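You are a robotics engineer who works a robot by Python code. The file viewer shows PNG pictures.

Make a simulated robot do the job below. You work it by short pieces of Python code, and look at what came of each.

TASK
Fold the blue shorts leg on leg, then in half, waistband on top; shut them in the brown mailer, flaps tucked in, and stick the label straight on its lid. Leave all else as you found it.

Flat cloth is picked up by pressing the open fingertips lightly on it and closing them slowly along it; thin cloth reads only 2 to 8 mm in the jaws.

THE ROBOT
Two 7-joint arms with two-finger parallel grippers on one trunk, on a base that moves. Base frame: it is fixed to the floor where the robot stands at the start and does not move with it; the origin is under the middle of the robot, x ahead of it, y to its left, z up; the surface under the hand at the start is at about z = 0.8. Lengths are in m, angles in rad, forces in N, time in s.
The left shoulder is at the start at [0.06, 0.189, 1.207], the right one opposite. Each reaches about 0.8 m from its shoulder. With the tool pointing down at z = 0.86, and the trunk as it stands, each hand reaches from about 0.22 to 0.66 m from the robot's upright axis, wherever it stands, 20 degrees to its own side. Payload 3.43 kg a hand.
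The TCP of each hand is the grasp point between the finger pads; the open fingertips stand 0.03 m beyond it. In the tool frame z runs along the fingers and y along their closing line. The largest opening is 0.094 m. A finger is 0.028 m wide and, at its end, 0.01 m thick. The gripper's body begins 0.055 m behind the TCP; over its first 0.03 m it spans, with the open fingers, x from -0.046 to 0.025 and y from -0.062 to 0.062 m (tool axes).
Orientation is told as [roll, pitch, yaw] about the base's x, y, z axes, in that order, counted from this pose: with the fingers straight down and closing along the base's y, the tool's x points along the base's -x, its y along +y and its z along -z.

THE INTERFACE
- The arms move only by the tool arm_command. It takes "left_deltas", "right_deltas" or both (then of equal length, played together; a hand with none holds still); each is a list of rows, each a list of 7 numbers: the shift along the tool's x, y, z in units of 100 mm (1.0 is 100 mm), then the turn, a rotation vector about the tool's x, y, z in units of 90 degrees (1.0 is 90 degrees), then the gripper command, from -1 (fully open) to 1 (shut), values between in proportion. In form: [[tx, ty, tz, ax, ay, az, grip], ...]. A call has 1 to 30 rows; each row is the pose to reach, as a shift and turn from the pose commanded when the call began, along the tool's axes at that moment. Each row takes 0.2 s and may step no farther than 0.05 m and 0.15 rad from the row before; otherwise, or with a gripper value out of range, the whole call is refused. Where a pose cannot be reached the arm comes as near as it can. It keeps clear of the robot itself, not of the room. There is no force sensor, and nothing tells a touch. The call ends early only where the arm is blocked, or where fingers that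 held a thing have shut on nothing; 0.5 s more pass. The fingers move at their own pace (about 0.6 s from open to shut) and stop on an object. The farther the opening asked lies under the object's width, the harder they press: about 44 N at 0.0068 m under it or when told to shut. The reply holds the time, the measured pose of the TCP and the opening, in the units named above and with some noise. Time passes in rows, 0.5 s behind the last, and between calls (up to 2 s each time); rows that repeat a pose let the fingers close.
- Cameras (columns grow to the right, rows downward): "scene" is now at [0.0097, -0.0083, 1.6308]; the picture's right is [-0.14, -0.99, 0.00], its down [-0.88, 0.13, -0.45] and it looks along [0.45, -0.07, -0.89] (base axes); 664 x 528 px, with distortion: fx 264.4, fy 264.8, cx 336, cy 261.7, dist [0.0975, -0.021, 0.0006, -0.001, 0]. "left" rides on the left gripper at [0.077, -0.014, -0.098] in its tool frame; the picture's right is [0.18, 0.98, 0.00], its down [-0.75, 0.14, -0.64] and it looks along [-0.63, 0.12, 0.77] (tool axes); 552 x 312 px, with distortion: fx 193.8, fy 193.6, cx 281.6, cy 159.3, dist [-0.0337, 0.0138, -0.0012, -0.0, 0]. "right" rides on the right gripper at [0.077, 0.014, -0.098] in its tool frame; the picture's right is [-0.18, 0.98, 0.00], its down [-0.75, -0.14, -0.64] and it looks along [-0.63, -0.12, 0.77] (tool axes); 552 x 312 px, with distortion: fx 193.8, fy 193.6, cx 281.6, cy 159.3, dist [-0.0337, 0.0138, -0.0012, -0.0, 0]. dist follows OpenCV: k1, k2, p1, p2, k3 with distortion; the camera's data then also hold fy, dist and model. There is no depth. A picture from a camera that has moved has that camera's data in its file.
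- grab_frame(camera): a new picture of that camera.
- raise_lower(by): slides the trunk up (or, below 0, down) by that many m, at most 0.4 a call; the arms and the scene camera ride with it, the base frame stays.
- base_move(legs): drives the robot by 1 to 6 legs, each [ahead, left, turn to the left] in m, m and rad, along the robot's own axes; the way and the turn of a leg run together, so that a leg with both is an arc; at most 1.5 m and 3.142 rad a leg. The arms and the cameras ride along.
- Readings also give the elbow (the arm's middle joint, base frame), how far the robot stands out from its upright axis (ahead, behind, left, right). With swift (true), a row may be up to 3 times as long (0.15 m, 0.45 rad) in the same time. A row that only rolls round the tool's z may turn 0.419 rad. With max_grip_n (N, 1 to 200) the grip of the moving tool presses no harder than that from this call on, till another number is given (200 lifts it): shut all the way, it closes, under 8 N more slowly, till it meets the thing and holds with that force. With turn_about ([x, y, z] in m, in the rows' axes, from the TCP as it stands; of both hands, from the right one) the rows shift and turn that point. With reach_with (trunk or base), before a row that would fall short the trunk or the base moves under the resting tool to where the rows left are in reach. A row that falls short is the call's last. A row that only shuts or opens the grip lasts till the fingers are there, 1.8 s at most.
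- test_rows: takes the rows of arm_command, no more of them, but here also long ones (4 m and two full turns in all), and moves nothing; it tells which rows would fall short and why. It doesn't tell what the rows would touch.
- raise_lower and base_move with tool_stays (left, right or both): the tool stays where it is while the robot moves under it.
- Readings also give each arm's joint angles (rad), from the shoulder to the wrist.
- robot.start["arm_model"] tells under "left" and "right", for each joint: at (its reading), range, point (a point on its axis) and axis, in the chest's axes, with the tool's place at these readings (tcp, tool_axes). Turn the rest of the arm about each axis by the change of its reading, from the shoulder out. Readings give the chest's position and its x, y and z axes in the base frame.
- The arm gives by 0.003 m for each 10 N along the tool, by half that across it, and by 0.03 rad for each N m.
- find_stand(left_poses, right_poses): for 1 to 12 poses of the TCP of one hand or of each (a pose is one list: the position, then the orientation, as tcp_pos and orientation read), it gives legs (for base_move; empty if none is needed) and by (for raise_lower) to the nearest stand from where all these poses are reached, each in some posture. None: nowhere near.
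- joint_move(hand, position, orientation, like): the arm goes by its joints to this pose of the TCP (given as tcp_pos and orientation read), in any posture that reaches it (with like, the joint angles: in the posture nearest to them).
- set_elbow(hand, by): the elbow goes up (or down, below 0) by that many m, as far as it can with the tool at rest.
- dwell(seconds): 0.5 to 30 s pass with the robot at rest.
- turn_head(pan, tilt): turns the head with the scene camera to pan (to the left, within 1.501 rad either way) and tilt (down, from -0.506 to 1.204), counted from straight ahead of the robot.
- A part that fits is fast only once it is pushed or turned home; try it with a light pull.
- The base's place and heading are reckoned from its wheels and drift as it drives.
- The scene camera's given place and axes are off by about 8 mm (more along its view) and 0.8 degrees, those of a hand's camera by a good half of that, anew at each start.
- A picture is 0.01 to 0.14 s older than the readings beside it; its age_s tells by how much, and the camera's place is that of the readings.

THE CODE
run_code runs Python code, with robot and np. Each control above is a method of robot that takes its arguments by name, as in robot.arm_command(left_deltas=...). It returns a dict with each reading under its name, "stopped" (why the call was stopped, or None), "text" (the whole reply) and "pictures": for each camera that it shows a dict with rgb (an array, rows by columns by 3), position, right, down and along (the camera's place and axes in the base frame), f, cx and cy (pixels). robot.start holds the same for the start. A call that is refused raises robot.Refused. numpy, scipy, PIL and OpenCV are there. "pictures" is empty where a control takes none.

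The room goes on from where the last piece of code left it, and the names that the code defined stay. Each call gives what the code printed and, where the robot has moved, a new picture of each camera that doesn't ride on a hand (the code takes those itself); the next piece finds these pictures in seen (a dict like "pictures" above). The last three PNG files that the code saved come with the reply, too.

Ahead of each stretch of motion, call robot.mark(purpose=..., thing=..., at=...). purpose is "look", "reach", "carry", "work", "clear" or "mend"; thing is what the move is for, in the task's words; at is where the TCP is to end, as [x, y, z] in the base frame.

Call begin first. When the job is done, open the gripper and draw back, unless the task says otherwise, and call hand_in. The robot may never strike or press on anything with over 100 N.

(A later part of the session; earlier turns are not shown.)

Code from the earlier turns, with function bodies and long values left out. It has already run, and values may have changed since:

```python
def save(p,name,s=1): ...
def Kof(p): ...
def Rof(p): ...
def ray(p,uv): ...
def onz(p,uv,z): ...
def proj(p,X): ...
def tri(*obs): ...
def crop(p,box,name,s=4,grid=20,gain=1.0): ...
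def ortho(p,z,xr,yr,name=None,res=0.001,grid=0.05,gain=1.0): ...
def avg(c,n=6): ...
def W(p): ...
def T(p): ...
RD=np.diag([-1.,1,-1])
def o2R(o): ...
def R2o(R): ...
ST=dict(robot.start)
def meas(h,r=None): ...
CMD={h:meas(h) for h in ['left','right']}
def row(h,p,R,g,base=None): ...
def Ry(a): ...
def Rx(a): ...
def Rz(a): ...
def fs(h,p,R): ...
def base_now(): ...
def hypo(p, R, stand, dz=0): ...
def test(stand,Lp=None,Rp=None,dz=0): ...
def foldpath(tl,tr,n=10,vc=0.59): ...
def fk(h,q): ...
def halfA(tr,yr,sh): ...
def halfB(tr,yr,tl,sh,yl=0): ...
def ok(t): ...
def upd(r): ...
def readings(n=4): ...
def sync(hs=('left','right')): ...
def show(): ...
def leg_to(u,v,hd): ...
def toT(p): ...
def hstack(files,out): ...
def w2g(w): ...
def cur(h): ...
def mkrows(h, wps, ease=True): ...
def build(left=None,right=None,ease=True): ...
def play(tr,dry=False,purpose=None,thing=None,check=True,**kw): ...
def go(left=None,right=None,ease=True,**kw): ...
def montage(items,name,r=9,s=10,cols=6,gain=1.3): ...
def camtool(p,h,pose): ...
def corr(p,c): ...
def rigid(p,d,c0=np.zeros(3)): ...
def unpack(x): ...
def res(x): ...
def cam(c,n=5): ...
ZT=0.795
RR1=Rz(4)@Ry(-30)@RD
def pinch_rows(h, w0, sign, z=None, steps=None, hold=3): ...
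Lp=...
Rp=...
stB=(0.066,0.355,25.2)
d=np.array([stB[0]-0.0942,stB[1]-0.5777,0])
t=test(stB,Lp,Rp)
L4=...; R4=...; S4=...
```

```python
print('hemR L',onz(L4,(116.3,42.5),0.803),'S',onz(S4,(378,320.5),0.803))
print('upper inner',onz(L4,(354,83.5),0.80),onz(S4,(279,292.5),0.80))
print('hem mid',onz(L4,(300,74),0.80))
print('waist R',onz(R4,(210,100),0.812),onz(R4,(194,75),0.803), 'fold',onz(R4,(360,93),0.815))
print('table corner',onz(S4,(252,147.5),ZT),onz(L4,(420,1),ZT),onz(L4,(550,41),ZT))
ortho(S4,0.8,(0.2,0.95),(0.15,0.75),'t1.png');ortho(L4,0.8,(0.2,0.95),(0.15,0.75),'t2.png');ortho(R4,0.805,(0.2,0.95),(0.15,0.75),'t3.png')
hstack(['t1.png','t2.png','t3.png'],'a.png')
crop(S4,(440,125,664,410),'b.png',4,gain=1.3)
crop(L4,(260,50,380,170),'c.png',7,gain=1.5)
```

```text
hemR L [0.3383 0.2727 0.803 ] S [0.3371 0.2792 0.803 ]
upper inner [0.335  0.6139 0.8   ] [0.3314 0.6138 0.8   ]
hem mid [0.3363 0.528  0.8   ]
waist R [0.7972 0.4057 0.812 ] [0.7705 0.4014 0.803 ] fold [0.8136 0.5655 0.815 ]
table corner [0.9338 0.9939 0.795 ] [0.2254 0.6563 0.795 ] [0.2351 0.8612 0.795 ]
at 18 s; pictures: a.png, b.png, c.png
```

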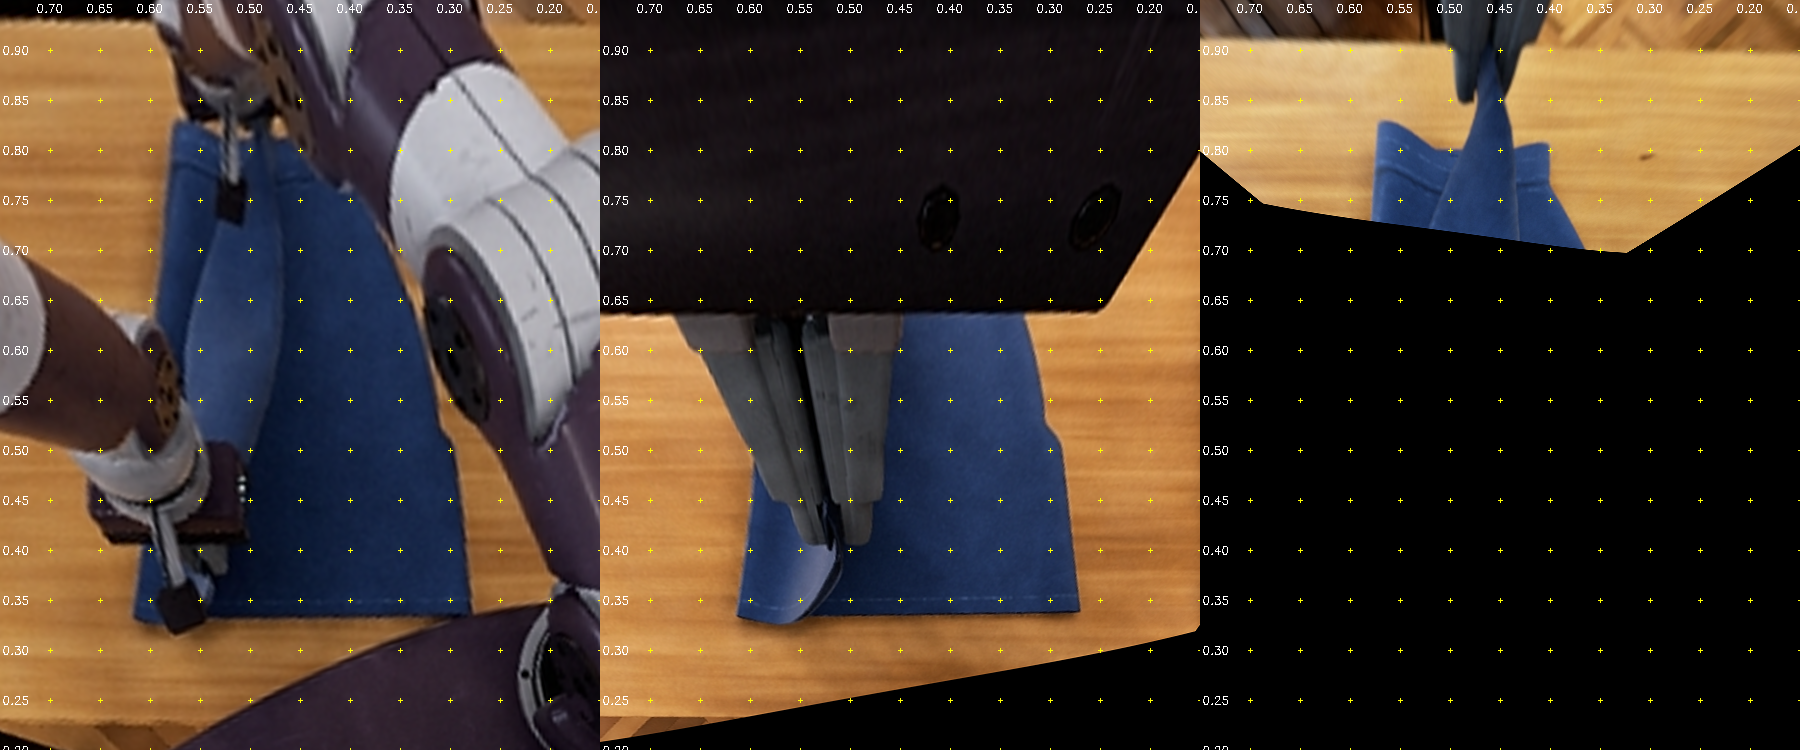

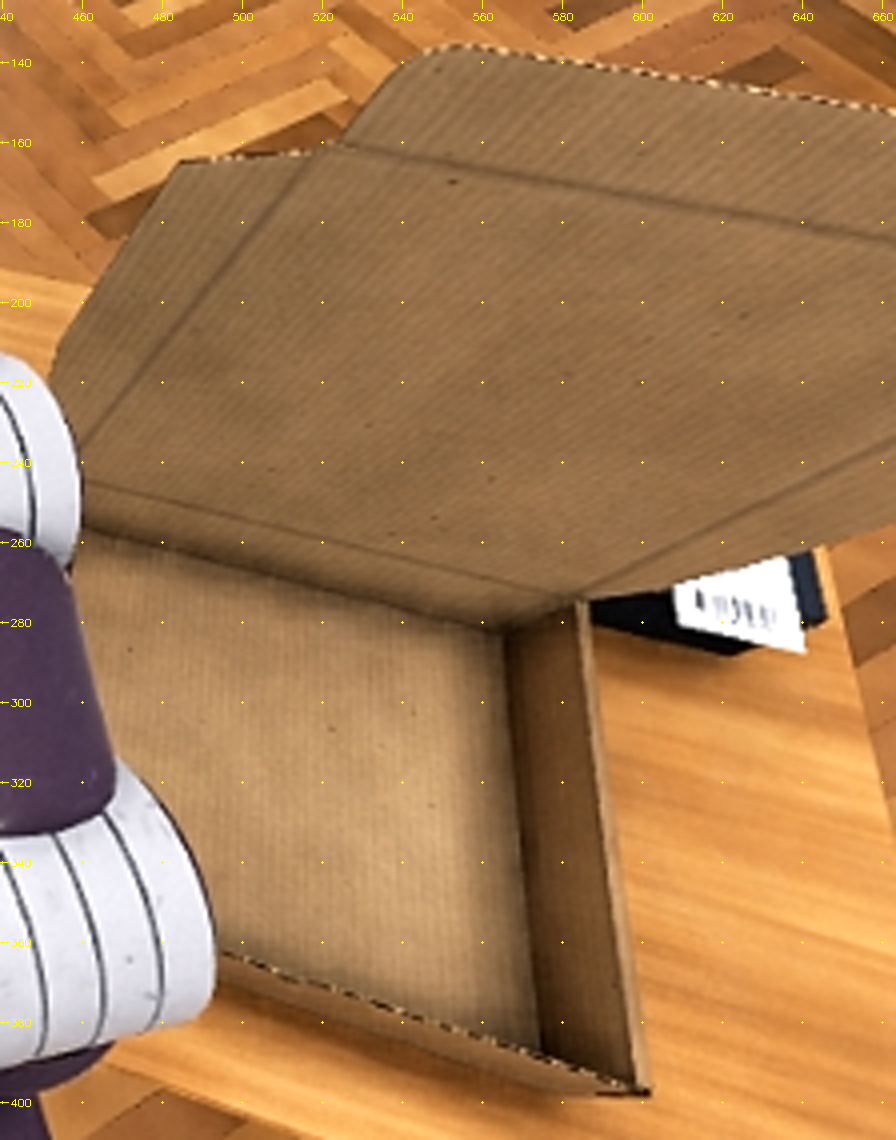

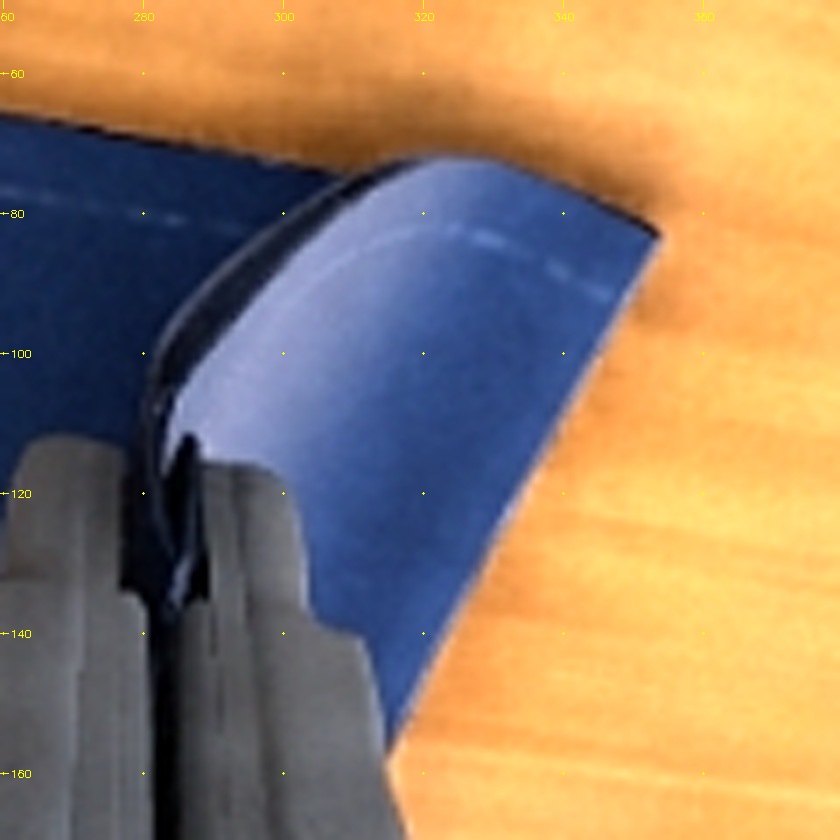

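```python
r=go(left=[(3,[0.345,0.445,1.005],RD,1),(4,[0.358,0.375,0.94],RD,1),(5,[0.363,0.338,0.846],RD,1)],
     right=[(3,[0.765,0.472,0.892],RR1,1),(4,[0.778,0.466,0.872],RR1,1),(5,[0.782,0.460,0.846],RR1,1)],purpose='work',thing='blue shorts')
show()
S5=cam('scene');L5=cam('left');R5=cam('right');crop(S5,(220,140,460,340),'a.png',5,grid=0,gain=1.4);save(L5,'b.png',2);save(R5,'c.png',2)
```

```text
STOPPED stopped in row 12 (right hand): the arm was blocked; the commanded pose is now the measured one time: 21.0
left_tcp_pos: [0.4619, 0.1897, 0.8554]
left_orientation: [0.002, 0.007, -0.361]
left_gripper_width: 0.0065
left_joint angles: [-1.004, 0.749, 0.689, 1.408, 0.002, 0.298, 0.559]
left_elbow: [0.3938, 0.2789, 1.3098]
right_tcp_pos: [0.8946, 0.1474, 0.8475]
right_orientation: [0.005, -0.525, -0.295]
right_gripper_width: 0.0073
right_joint angles: [-0.031, 1.428, 0.223, 0.658, -0.539, 0.391, 0.862]
right_elbow: [0.5718, 0.153, 1.1829]
left joints allow a turn about the tool's z of: [3.491, -2.443]
right joints allow a turn about the tool's z of: [2.269, -0.349]
trunk travel left (down, u
left T [0.3632 0.3426 0.8554] rpy [0.1 0.4 0.3] w 0.0065 err mm [0.2 4.6 9.4] deg [0.2 0.3 0.3] q [-1.    0.75  0.69  1.41  0.    0.3   0.56]
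right T [0.7824 0.4582 0.8475] rpy [  0.3 -30.1   4.1] w 0.0073 err mm [ 0.4 -1.8  1.5] deg [ 0.2 -0.1  0.2] q [-0.03  1.43  0.22  0.66 -0.54  0.39  0.86]
stand [0.0681 0.3479] 25.5 chest z 1.2071 t 21.0 stopped stopped in row 12 (right hand): the arm was blocked; the commanded pose is now the measured one
at 21 s; pictures: scene, a.png, b.png, c.png
```

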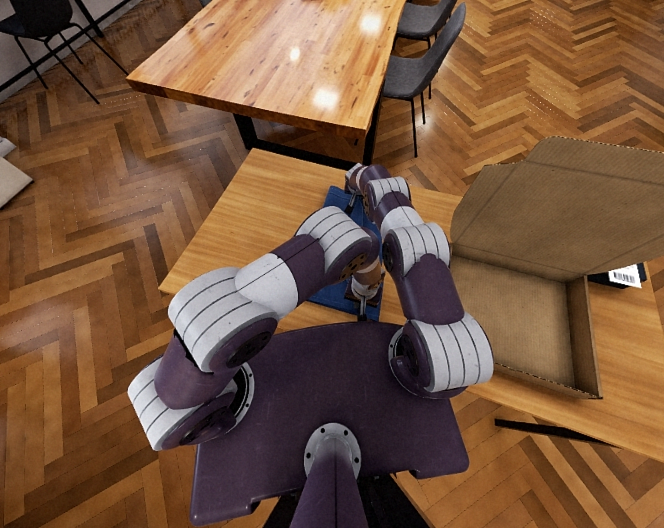

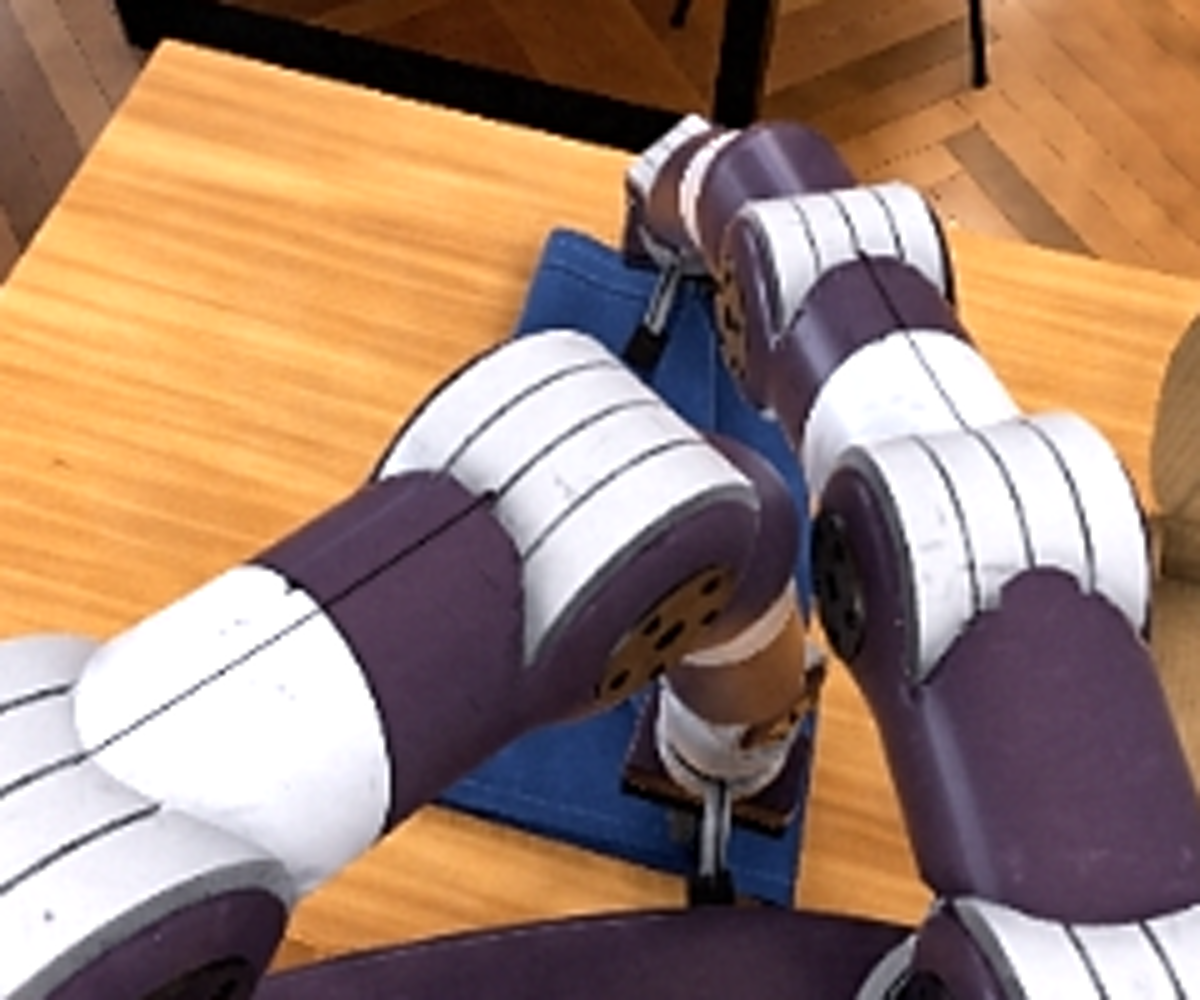

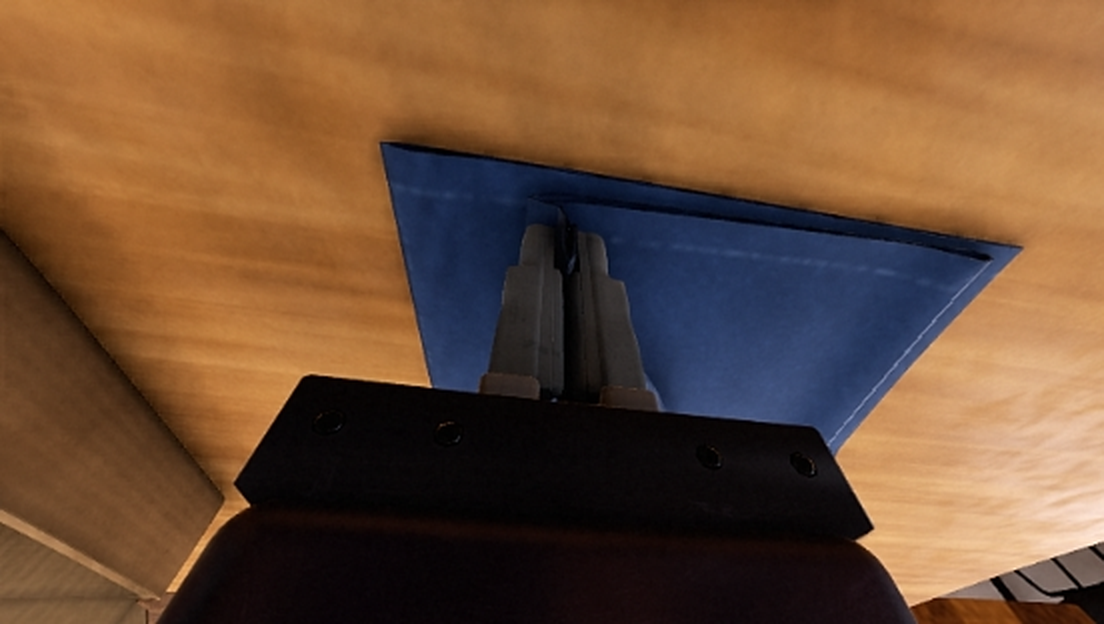

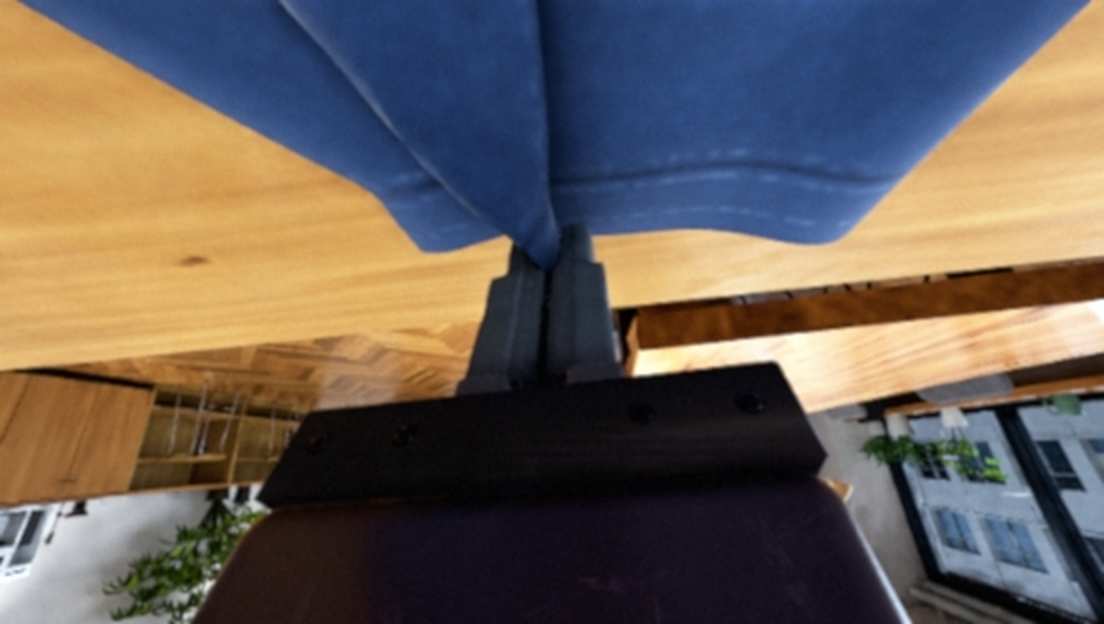

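```python
print(r['text'])
sync()
def armpts(h,q=None):
    tcp,Rr,pts=fk(h,ST[h+'_joint angles'] if q is None else q)
    cp=np.array(ST['chest position']);A=np.array(ST['chest axes']).T
    return np.array([T(cp+A@x) for x in list(pts)+[tcp]])
a=armpts('left');b=armpts('right');print(a);print(b)
def segd(a,b):
    best=(9,)
    for i in range(len(a)-1):
        for j in range(len(b)-1):
            A=np.linspace(a[i],a[i+1],20);B=np.linspace(b[j],b[j+1],20)
            D=np.linalg.norm(A[:,None]-B[None],axis=2)
            if D.min()<best[0]:
                k=np.unravel_index(D.argmin(),D.shape);best=(D.min(),i,j,A[k[0]],B[k[1]])
    return best
print(segd(a,b))
print(onz(L5,(190,71),0.803),onz(L5,(511,123.5),0.80),onz(L5,(496,129),0.805),onz(L5,(300,101),0.81))
```

```text
time: 21.0
left_tcp_pos: [0.4619, 0.1897, 0.8554]
left_orientation: [0.002, 0.007, -0.361]
left_gripper_width: 0.0065
left_joint angles: [-1.004, 0.749, 0.689, 1.408, 0.002, 0.298, 0.559]
left_elbow: [0.3938, 0.2789, 1.3098]
right_tcp_pos: [0.8946, 0.1474, 0.8475]
right_orientation: [0.005, -0.525, -0.295]
right_gripper_width: 0.0073
right_joint angles: [-0.031, 1.428, 0.223, 0.658, -0.539, 0.391, 0.862]
right_elbow: [0.5718, 0.153, 1.1829]
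left joints allow a turn about the tool's z of: [3.491, -2.443]
right joints allow a turn about the tool's z of: [2.269, -0.349]
trunk travel left (down, up): [-0.78, 0.21]
robot x, y, heading: [0.1883, 0.3004, 0.079]
stands out: [0.72, 0.25, 0.28, 0.26]
chest position: [0.1884, 0.2996, 1.2071]
chest axes: [[0.9967, 0.0809, -0.002], [-0.0809, 0.9967, 0.0011], [0.002, -0.001, 1.0]]
head pan, tilt: [-0.143, 1.098]
stopped in row 12 (right hand): the arm was blocked; the commanded pose is now the measured one
[[0.0396 0.5418 1.1079]
 [0.0398 0.5416 1.2079]
 [0.1317 0.4843 1.324 ]
 [0.2692 0.3988 1.3103]
 [0.3187 0.3681 1.2375]
 [0.364  0.3401 1.0614]
 [0.3638 0.3403 0.9914]
 [0.3633 0.3406 0.8564]]
[[0.203  0.2014 1.1071]
 [0.2032 0.2012 1.2071]
 [0.3426 0.2735 1.2296]
 [0.4806 0.3452 1.1823]
 [0.5581 0.3855 1.1498]
 [0.6787 0.4483 1.0259]
 [0.7138 0.4512 0.9654]
 [0.7814 0.4568 0.8487]]
(np.float64(0.08764624360744559), 4, 2, array([0.3283, 0.3622, 1.2004]), array([0.3717, 0.2886, 1.2197]))
[0.3383 0.2723 0.803 ] [0.3341 0.5538 0.8   ] [0.3396 0.5383 0.805 ] [0.3439 0.3559 0.81  ]
at 21 s; pictures: none, as the robot has not moved
```

```python
g=w2g(0.045)
r=go(right=[(3,[0.782,0.438,0.844],RR1,g),(5,[0.782,0.385,0.844],RR1,g),(2,[0.778,0.36,0.856],RR1,g),(4,[0.745,0.33,0.91],RR1,g)],purpose='clear',thing='blue shorts')
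show();print(segd(armpts('left'),armpts('right')))
S5=cam('scene');L5=cam('left');R5=cam('right');crop(S5,(260,140,460,340),'a.png',5,grid=0,gain=1.4);save(L5,'b.png',2);save(R5,'c.png',2)
```

```text
left T [0.3635 0.3428 0.8559] rpy [0.1 0.4 0.3] w 0.0065 err mm [0.2 0.2 0.5] deg [0. 0. 0.] q [-1.    0.75  0.69  1.41  0.    0.3   0.56]
right T [0.7444 0.3306 0.9101] rpy [ -0.  -29.9   4. ] w 0.0447 err mm [-0.6  0.6  0.1] deg [ 0.   0.1 -0. ] q [ 0.18  0.78  0.75  1.   -0.82  0.14  0.99]
stand [0.0681 0.3479] 25.5 chest z 1.2071 t 24.8 stopped None
(np.float64(0.1500475405466206), 3, 2, array([0.3186, 0.3685, 1.2376]), array([0.3677, 0.246 , 1.3091]))
at 25 s; pictures: scene, a.png, b.png, c.png
```

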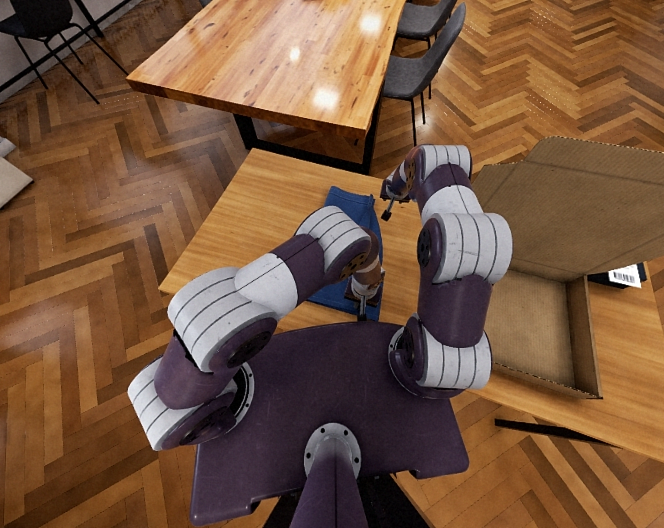

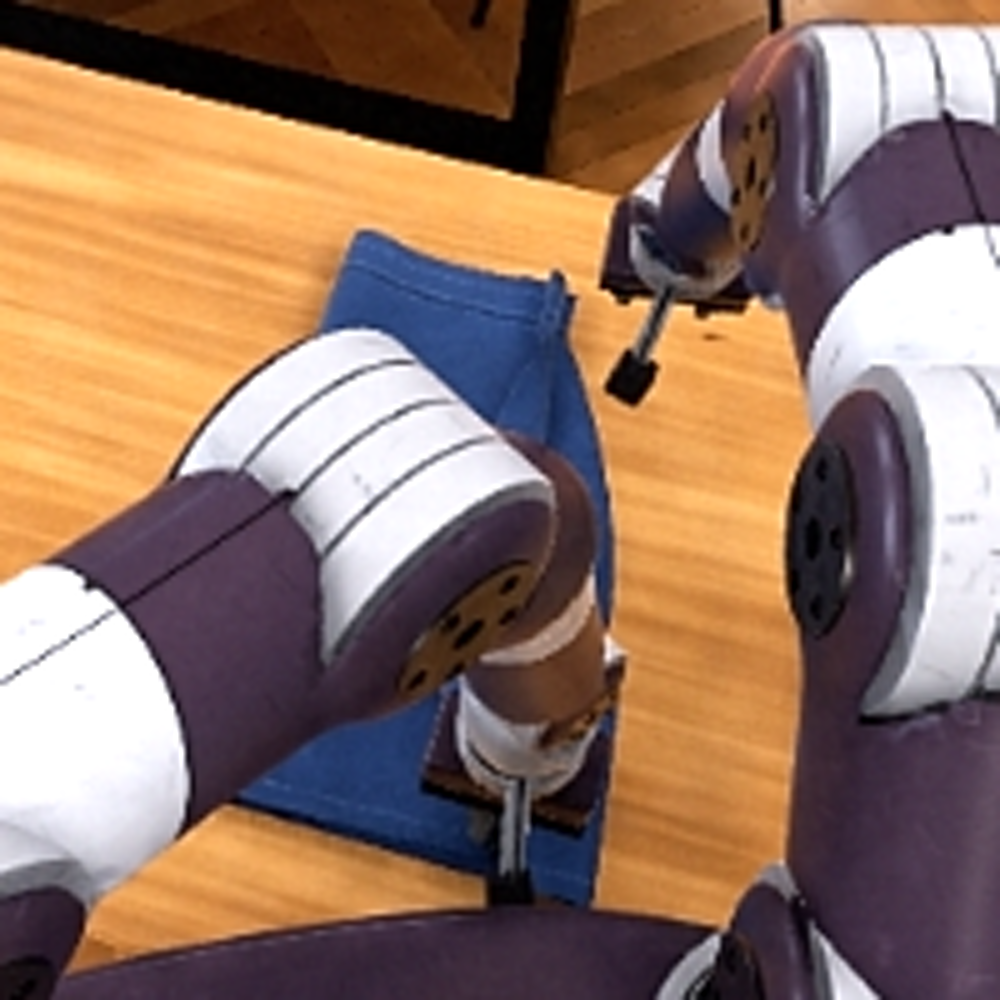

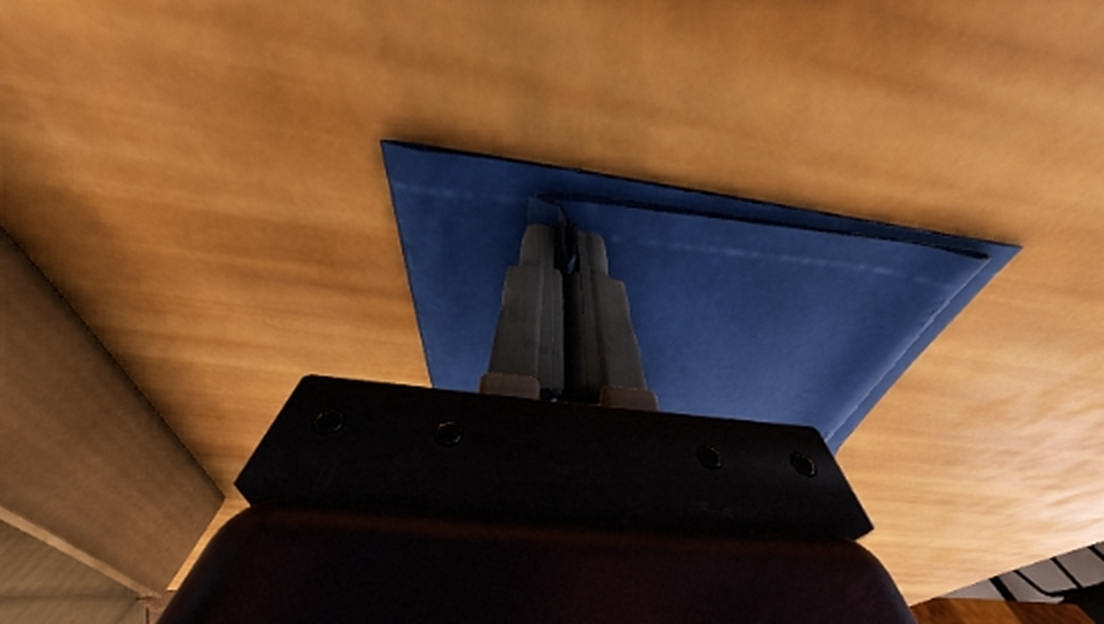

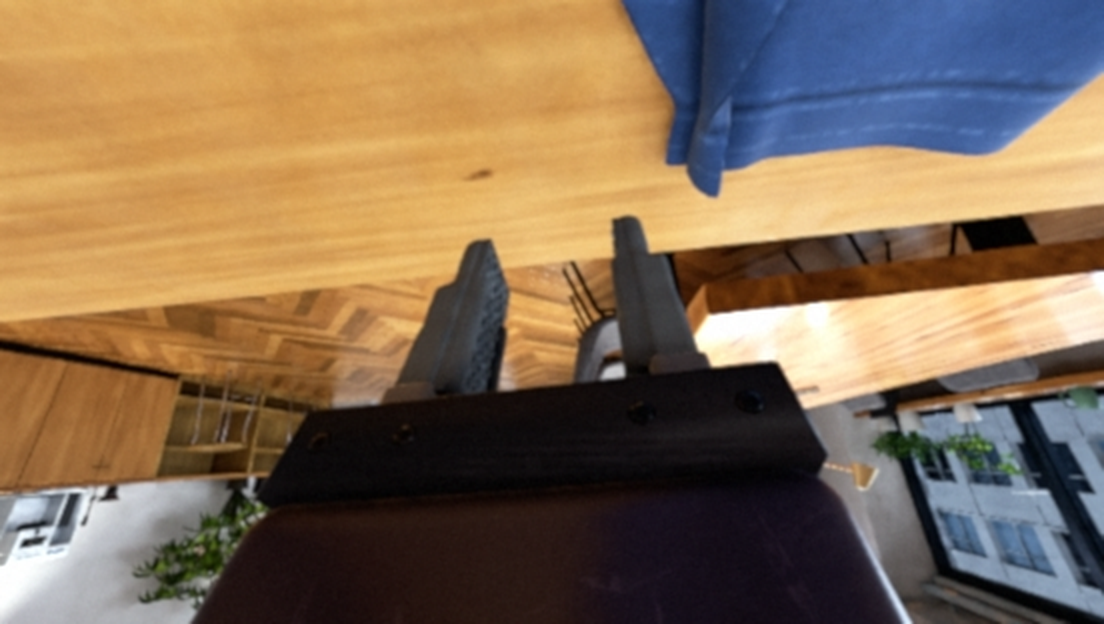

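```python
g=w2g(0.04)
r=go(left=[(3,[0.362,0.335,0.845],Rx(-5)@RD,g),(5,[0.362,0.275,0.8465],Rx(-18)@RD,g),(3,[0.37,0.272,0.89],Rx(-22)@RD,g),(4,[0.385,0.40,0.94],Rx(-12)@RD,g),(6,[0.40,0.58,0.95],Rz(-15)@RD,g)],purpose='clear',thing='blue shorts')
show();print(segd(armpts('left'),armpts('right')))
S5=cam('scene');L5=cam('left');R5=cam('right');crop(S5,(260,160,420,340),'a.png',6,grid=10,gain=1.5);save(L5,'b.png',2)
ortho(S5,0.805,(0.28,0.88),(0.2,0.66),'c.png',res=0.0007,gain=1.5)
```

```text
left T [0.3994 0.5812 0.9507] rpy [ -0.4  -0.2 -14.9] w 0.0405 err mm [-0.6  1.2  0.7] deg [-0.4  0.1  0.1] q [-0.34  0.3   0.91  1.46  0.02  0.46 -0.38]
right T [0.7442 0.331  0.9103] rpy [ -0.1 -29.9   4. ] w 0.0447 err mm [-0.8  1.   0.3] deg [-0.1  0.1 -0.1] q [ 0.18  0.78  0.75  1.   -0.82  0.14  0.99]
stand [0.0681 0.3479] 25.5 chest z 1.2071 t 29.4 stopped None
(np.float64(0.324500670800488), 4, 2, array([0.342 , 0.575 , 1.2689]), array([0.4326, 0.2647, 1.2974]))
at 29 s; pictures: scene, a.png, b.png, c.png
```

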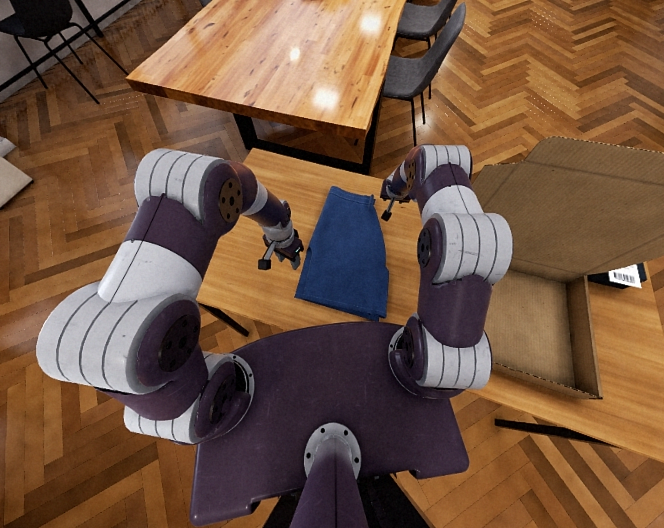

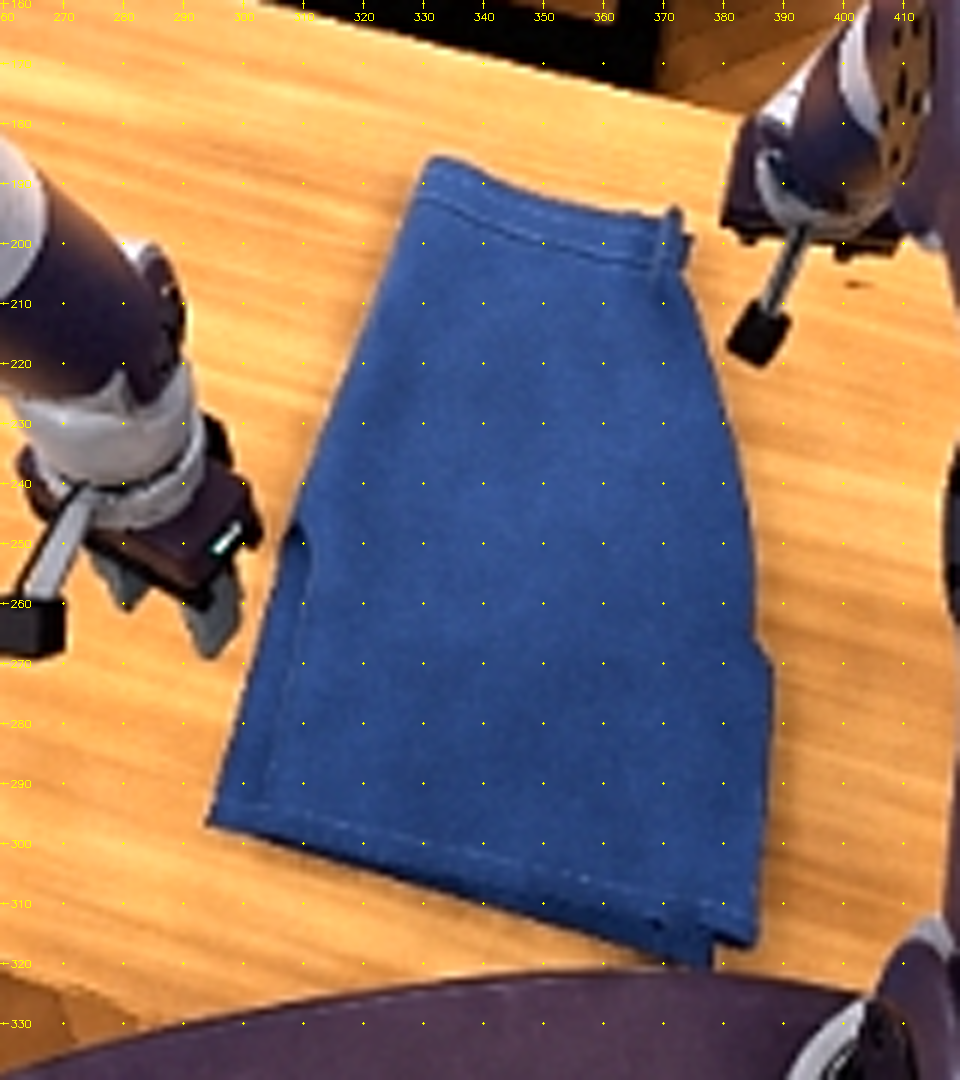

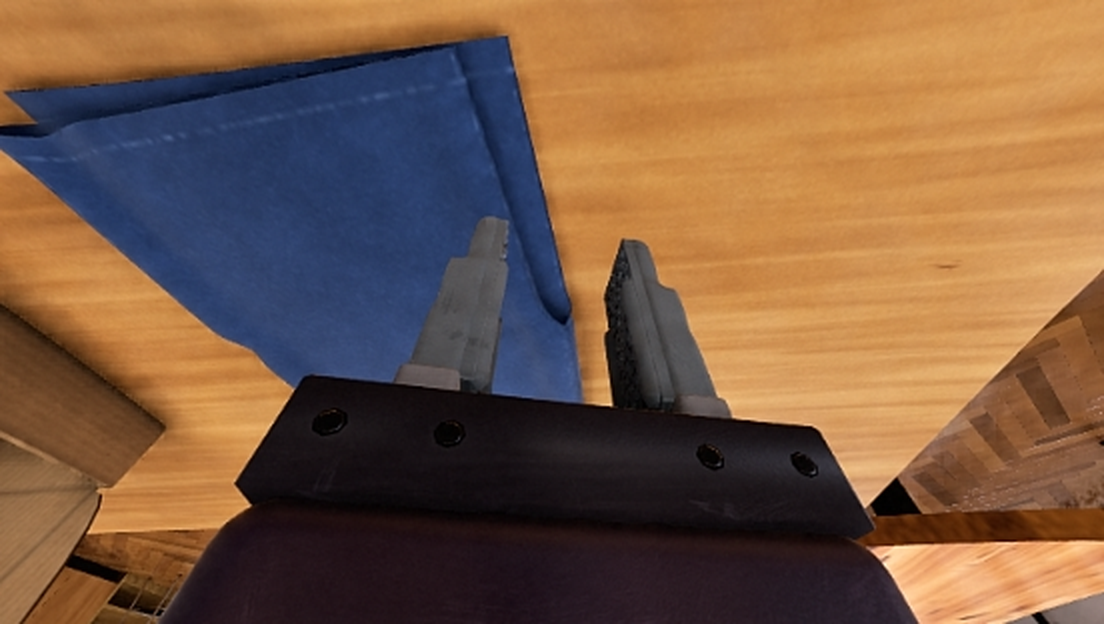

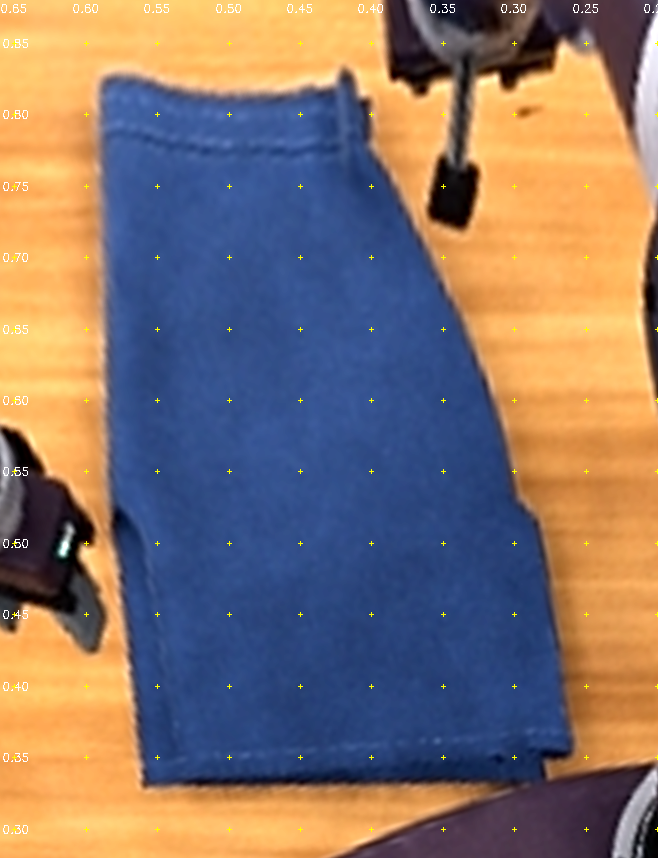

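```python
R5=cam('right',12)
crop(R5,(300,0,552,130),'a.png',5,gain=1.4)
ortho(R5,0.805,(0.70,0.88),(0.3,0.66),'b.png',res=0.0004,grid=0.02,gain=1.4)
S5=cam('scene',12)
crop(S5,(440,125,664,410),'c.png',4,gain=1.4)
```

```text
at 29 s; pictures: a.png, b.png, c.png
```

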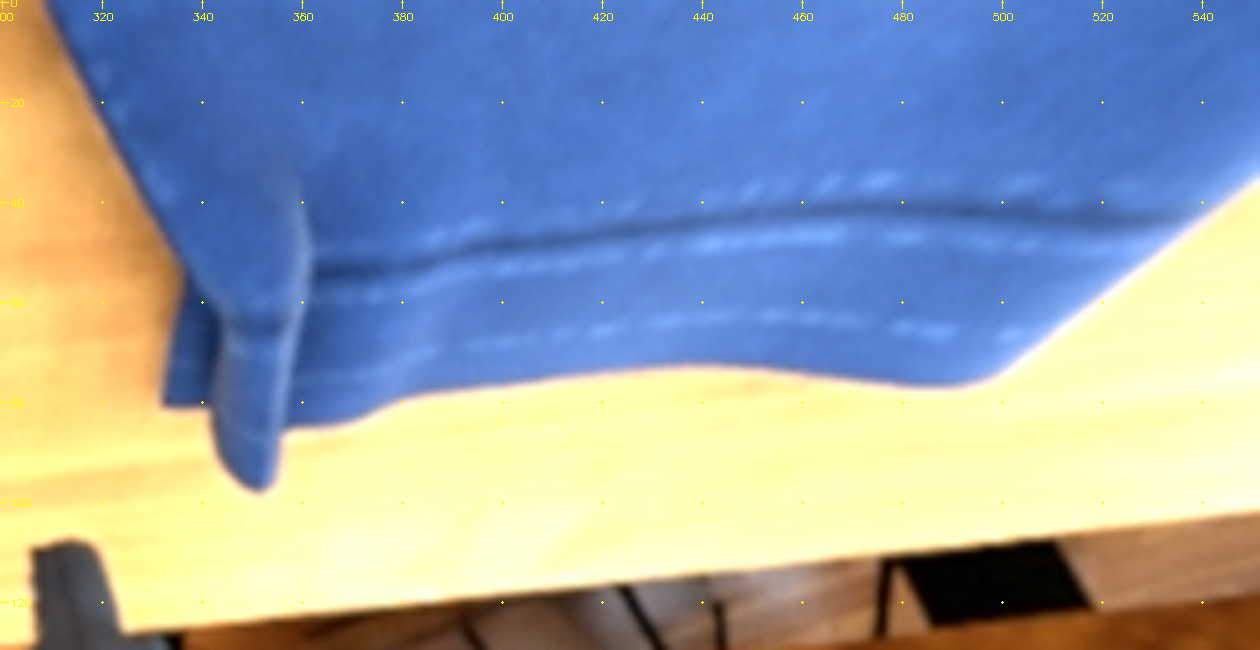

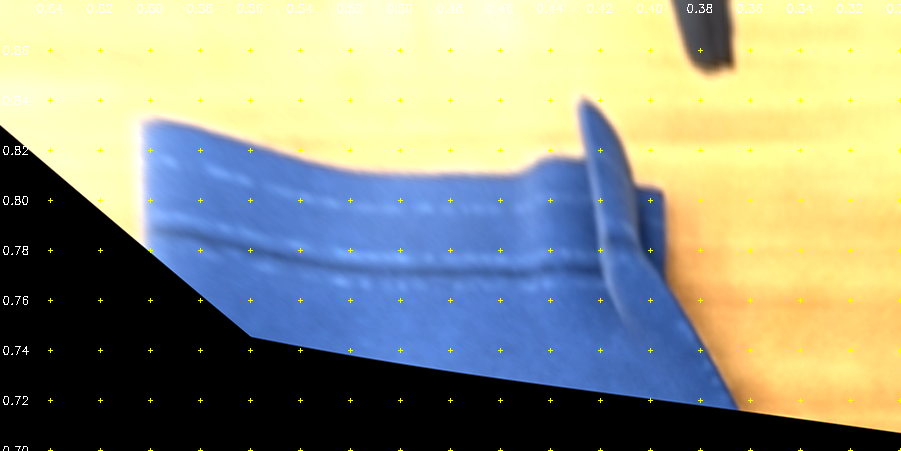

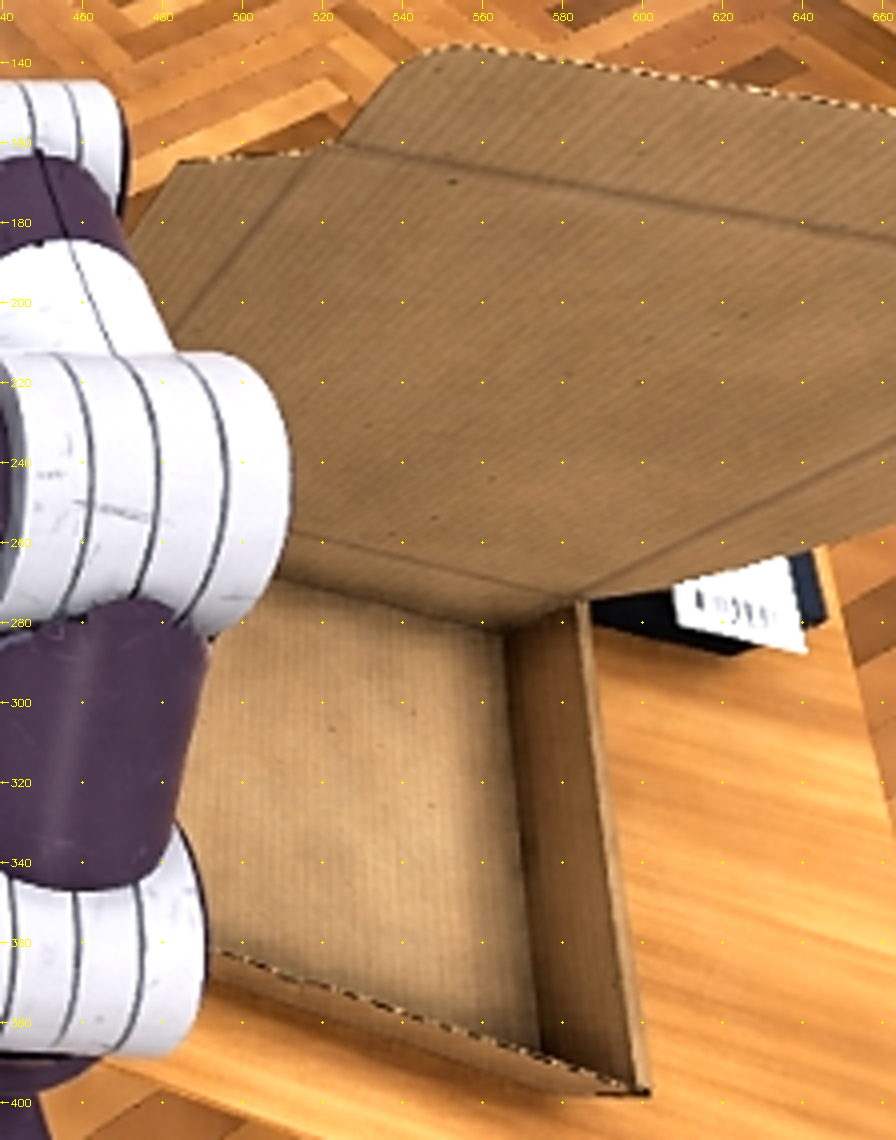

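```python
def Rp_(tilt,yaw,side=0):
    # tilt>0: pointing away from the robot (+u); side>0: pointing to +v
    return Ry(-tilt)@Rx(side)@Rz(yaw)@RD
def lpark(st,pr=(0.40,0.25,0.95)):
    b,Rb=base_now(); p,R=CMD['left']
    prr=Rb.T@(p-b); return (Rz(st[2])@prr+np.array([st[0],st[1],0]),Rz(st[2])@Rb.T@R)
for st in [(0.10,0.45,45),(0.12,0.45,45),(0.12,0.50,40),(0.13,0.42,35),(0.14,0.50,30),(0.10,0.50,55),(0.12,0.40,50)]:
  for yaw in [90,-90]:
    Rp=[(np.array([0.70,0.47,0.92]),Rp_(10,yaw/2)),(np.array([0.76,0.49,0.88]),Rp_(0,yaw)),(np.array([0.785,0.49,0.83]),Rp_(-7,yaw)),(np.array([0.755,0.49,0.835]),Rp_(-10,yaw)),(np.array([0.72,0.49,0.92]),Rp_(0,yaw)),(np.array([0.58,0.49,1.0]),Rp_(0,yaw)),(np.array([0.45,0.49,0.93]),Rp_(0,yaw)),(np.array([0.395,0.49,0.85]),Rp_(0,yaw)),(np.array([0.32,0.49,0.85]),Rp_(0,yaw))]
    print(st,yaw,ok(test(st,None,Rp)))
```

```text
(0.1, 0.45, 45) 90 right hand would fall short: row 9 (row 9: the arm would meet the robot's body; short by 0.018 m and 0.0 rad)
(0.1, 0.45, 45) -90 right hand would fall short: row 3, 9 (row 3: joint 6 at its end (1 is at the shoulder); short by 0.004 m and 0.0 rad)
(0.12, 0.45, 45) 90 right hand would fall short: row 9 (row 9: the arm would meet the robot's body; short by 0.038 m and 0.0 rad)
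(0.12, 0.45, 45) -90 right hand would fall short: row 9 (row 9: the arm would meet the robot's body; short by 0.039 m and 0.0 rad)
(0.12, 0.5, 40) 90 right hand would fall short: row 9 (row 9: the arm would meet the robot's body; short by 0.066 m and 0.0 rad)
(0.12, 0.5, 40) -90 right hand would fall short: row 9 (row 9: the arm would meet the robot's body; short by 0.066 m and 0.0 rad)
(0.13, 0.42, 35) 90 right hand would fall short: row 3, 9 (row 3: joint 6 at its end (1 is at the shoulder); short by 0.008 m and 0.017 rad)
(0.13, 0.42, 35) -90 right hand would fall short: row 3, 9 (row 3: joint 6 at its end (1 is at the shoulder); short by 0.008 m and 0.017 rad)
(0.14, 0.5, 30) 90 right hand would fall short: row 9 (row 9: the arm would meet the robot's body; short by 0.053 m and 0.0 rad)
(0.14, 0.5, 30) -90 right hand would fall short: row 9 (row 9: the arm would meet the robot's body; short by 0.053 m and 0.0 rad)
(0.1, 0.5, 55) 90 right hand would fall short: row 8, 9 (row 8: the arm would meet the robot's body; short by 0.029 m and 0.0 rad)
(0.1, 0.5, 55) -90 right hand would fall short: row 8, 9 (row 8: the arm would meet the robot's body; short by 0.029 m and 0.0 rad)
(0.12, 0.4, 50) 90 ok
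(0.12, 0.4, 50) -90 ok
at 29 s; pictures: scene
```

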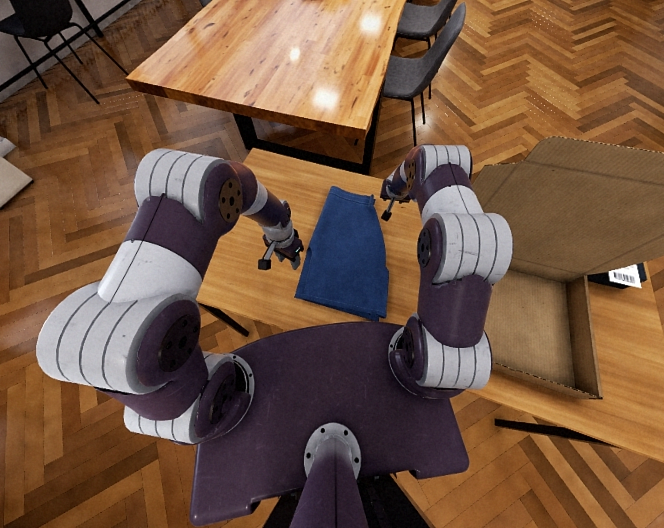

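```python
robot.mark(purpose='reach',thing='blue shorts (waistband)',at=list(map(float,W([0.785,0.49,0.87]))))
r=upd(robot.base_move(legs=[leg_to(0.12,0.405,50)],tool_stays='right'))
print(r['stopped']);sync();show()
RW=Rp_(-6,90)
r=go(right=[(7,[0.755,0.42,0.915],Rp_(10,48),w2g(0.065)),(8,[0.782,0.49,0.875],Rp_(-3,90),w2g(0.065))],purpose='reach',thing='blue shorts (waistband)')
show()
S6=cam('scene');L6=cam('left');R6=cam('right');save(R6,'b.png',2)
ortho(R6,0.803,(0.66,0.88),(0.36,0.66),'t1.png',res=0.0004,grid=0.02,gain=1.3);ortho(L6,0.803,(0.28,0.88),(0.2,0.66),'t2.png',res=0.001,gain=1.3)
hstack(['t1.png','t2.png'],'a.png');save(R6,'b.png',2);save(L6,'c.png',2)
```

```text
None
left T [0.3301 0.7529 0.9503] rpy [-0.3 -0.2  8.8] w 0.0405 err mm [0. 0. 0.] deg [0. 0. 0.] q [-0.34  0.3   0.91  1.46  0.01  0.46 -0.38]
right T [0.7431 0.3237 0.9104] rpy [  0.2 -30.    3.2] w 0.0447 err mm [0. 0. 0.] deg [0. 0. 0.] q [ 0.89  0.17  1.53  0.95 -1.05 -0.05  0.98]
stand [0.1174 0.4064] 49.4 chest z 1.2073 t 33.3 stopped None
right rows 15 max step 0.019 ang 0.163
Traceback (most recent call last):
  File "code30", line 6, in <module>
    r=go(right=[(7,[0.755,0.42,0.915],Rp_(10,48),w2g(0.065)),(8,[0.782,0.49,0.875],Rp_(-3,90),w2g(0.065))],purpose='reach',thing='blue shorts (waistband)')
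  File "code14", line 44, in go
    def go(left=None,right=None,ease=True,**kw): return play(build(left,right,ease),**kw)
                                                        ~~~~^^^^^^^^^^^^^^^^^^^^^^^^^^^^^
  File "code14", line 39, in play
    r=upd(robot.arm_command(**args,**kw))
          ~~~~~~~~~~~~~~~~~^^^^^^^^^^^^^
Refused: row 4 steps farther than a row can; nothing moved
at 33 s; pictures: scene
```

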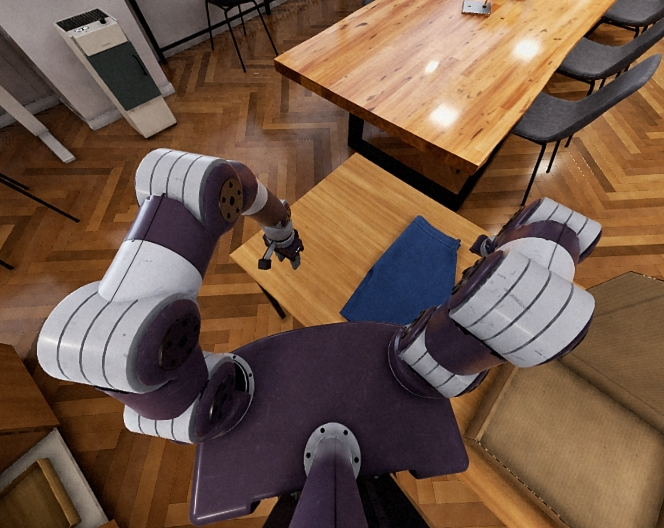

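```python
r=go(right=[(8,[0.755,0.42,0.915],Rp_(10,45),w2g(0.065)),(9,[0.782,0.49,0.875],Rp_(-3,90),w2g(0.065))],purpose='reach',thing='blue shorts (waistband)')
show()
S6=cam('scene');L6=cam('left');R6=cam('right');save(R6,'b.png',2)
ortho(R6,0.803,(0.66,0.88),(0.36,0.66),'t1.png',res=0.0004,grid=0.02,gain=1.3);ortho(S6,0.803,(0.28,0.88),(0.2,0.66),'t2.png',res=0.001,gain=1.3)
hstack(['t1.png','t2.png'],'a.png');save(R6,'b.png',2);save(L6,'c.png',2)
```

```text
left T [0.33   0.7526 0.9504] rpy [-0.2 -0.2  8.8] w 0.0405 err mm [-0.1 -0.3  0.1] deg [ 0.1 -0.   0. ] q [-0.34  0.3   0.91  1.46  0.01  0.46 -0.38]
right T [0.7826 0.4895 0.875 ] rpy [ 2.7  0.1 89.9] w 0.0653 err mm [ 0.6 -0.5  0. ] deg [-0.2 -0.2 -0.1] q [ 0.54  1.37 -0.19  1.26  0.02  0.74 -1.27]
stand [0.1173 0.4063] 49.4 chest z 1.2078 t 38.5 stopped None
at 38 s; pictures: scene, a.png, b.png, c.png
```

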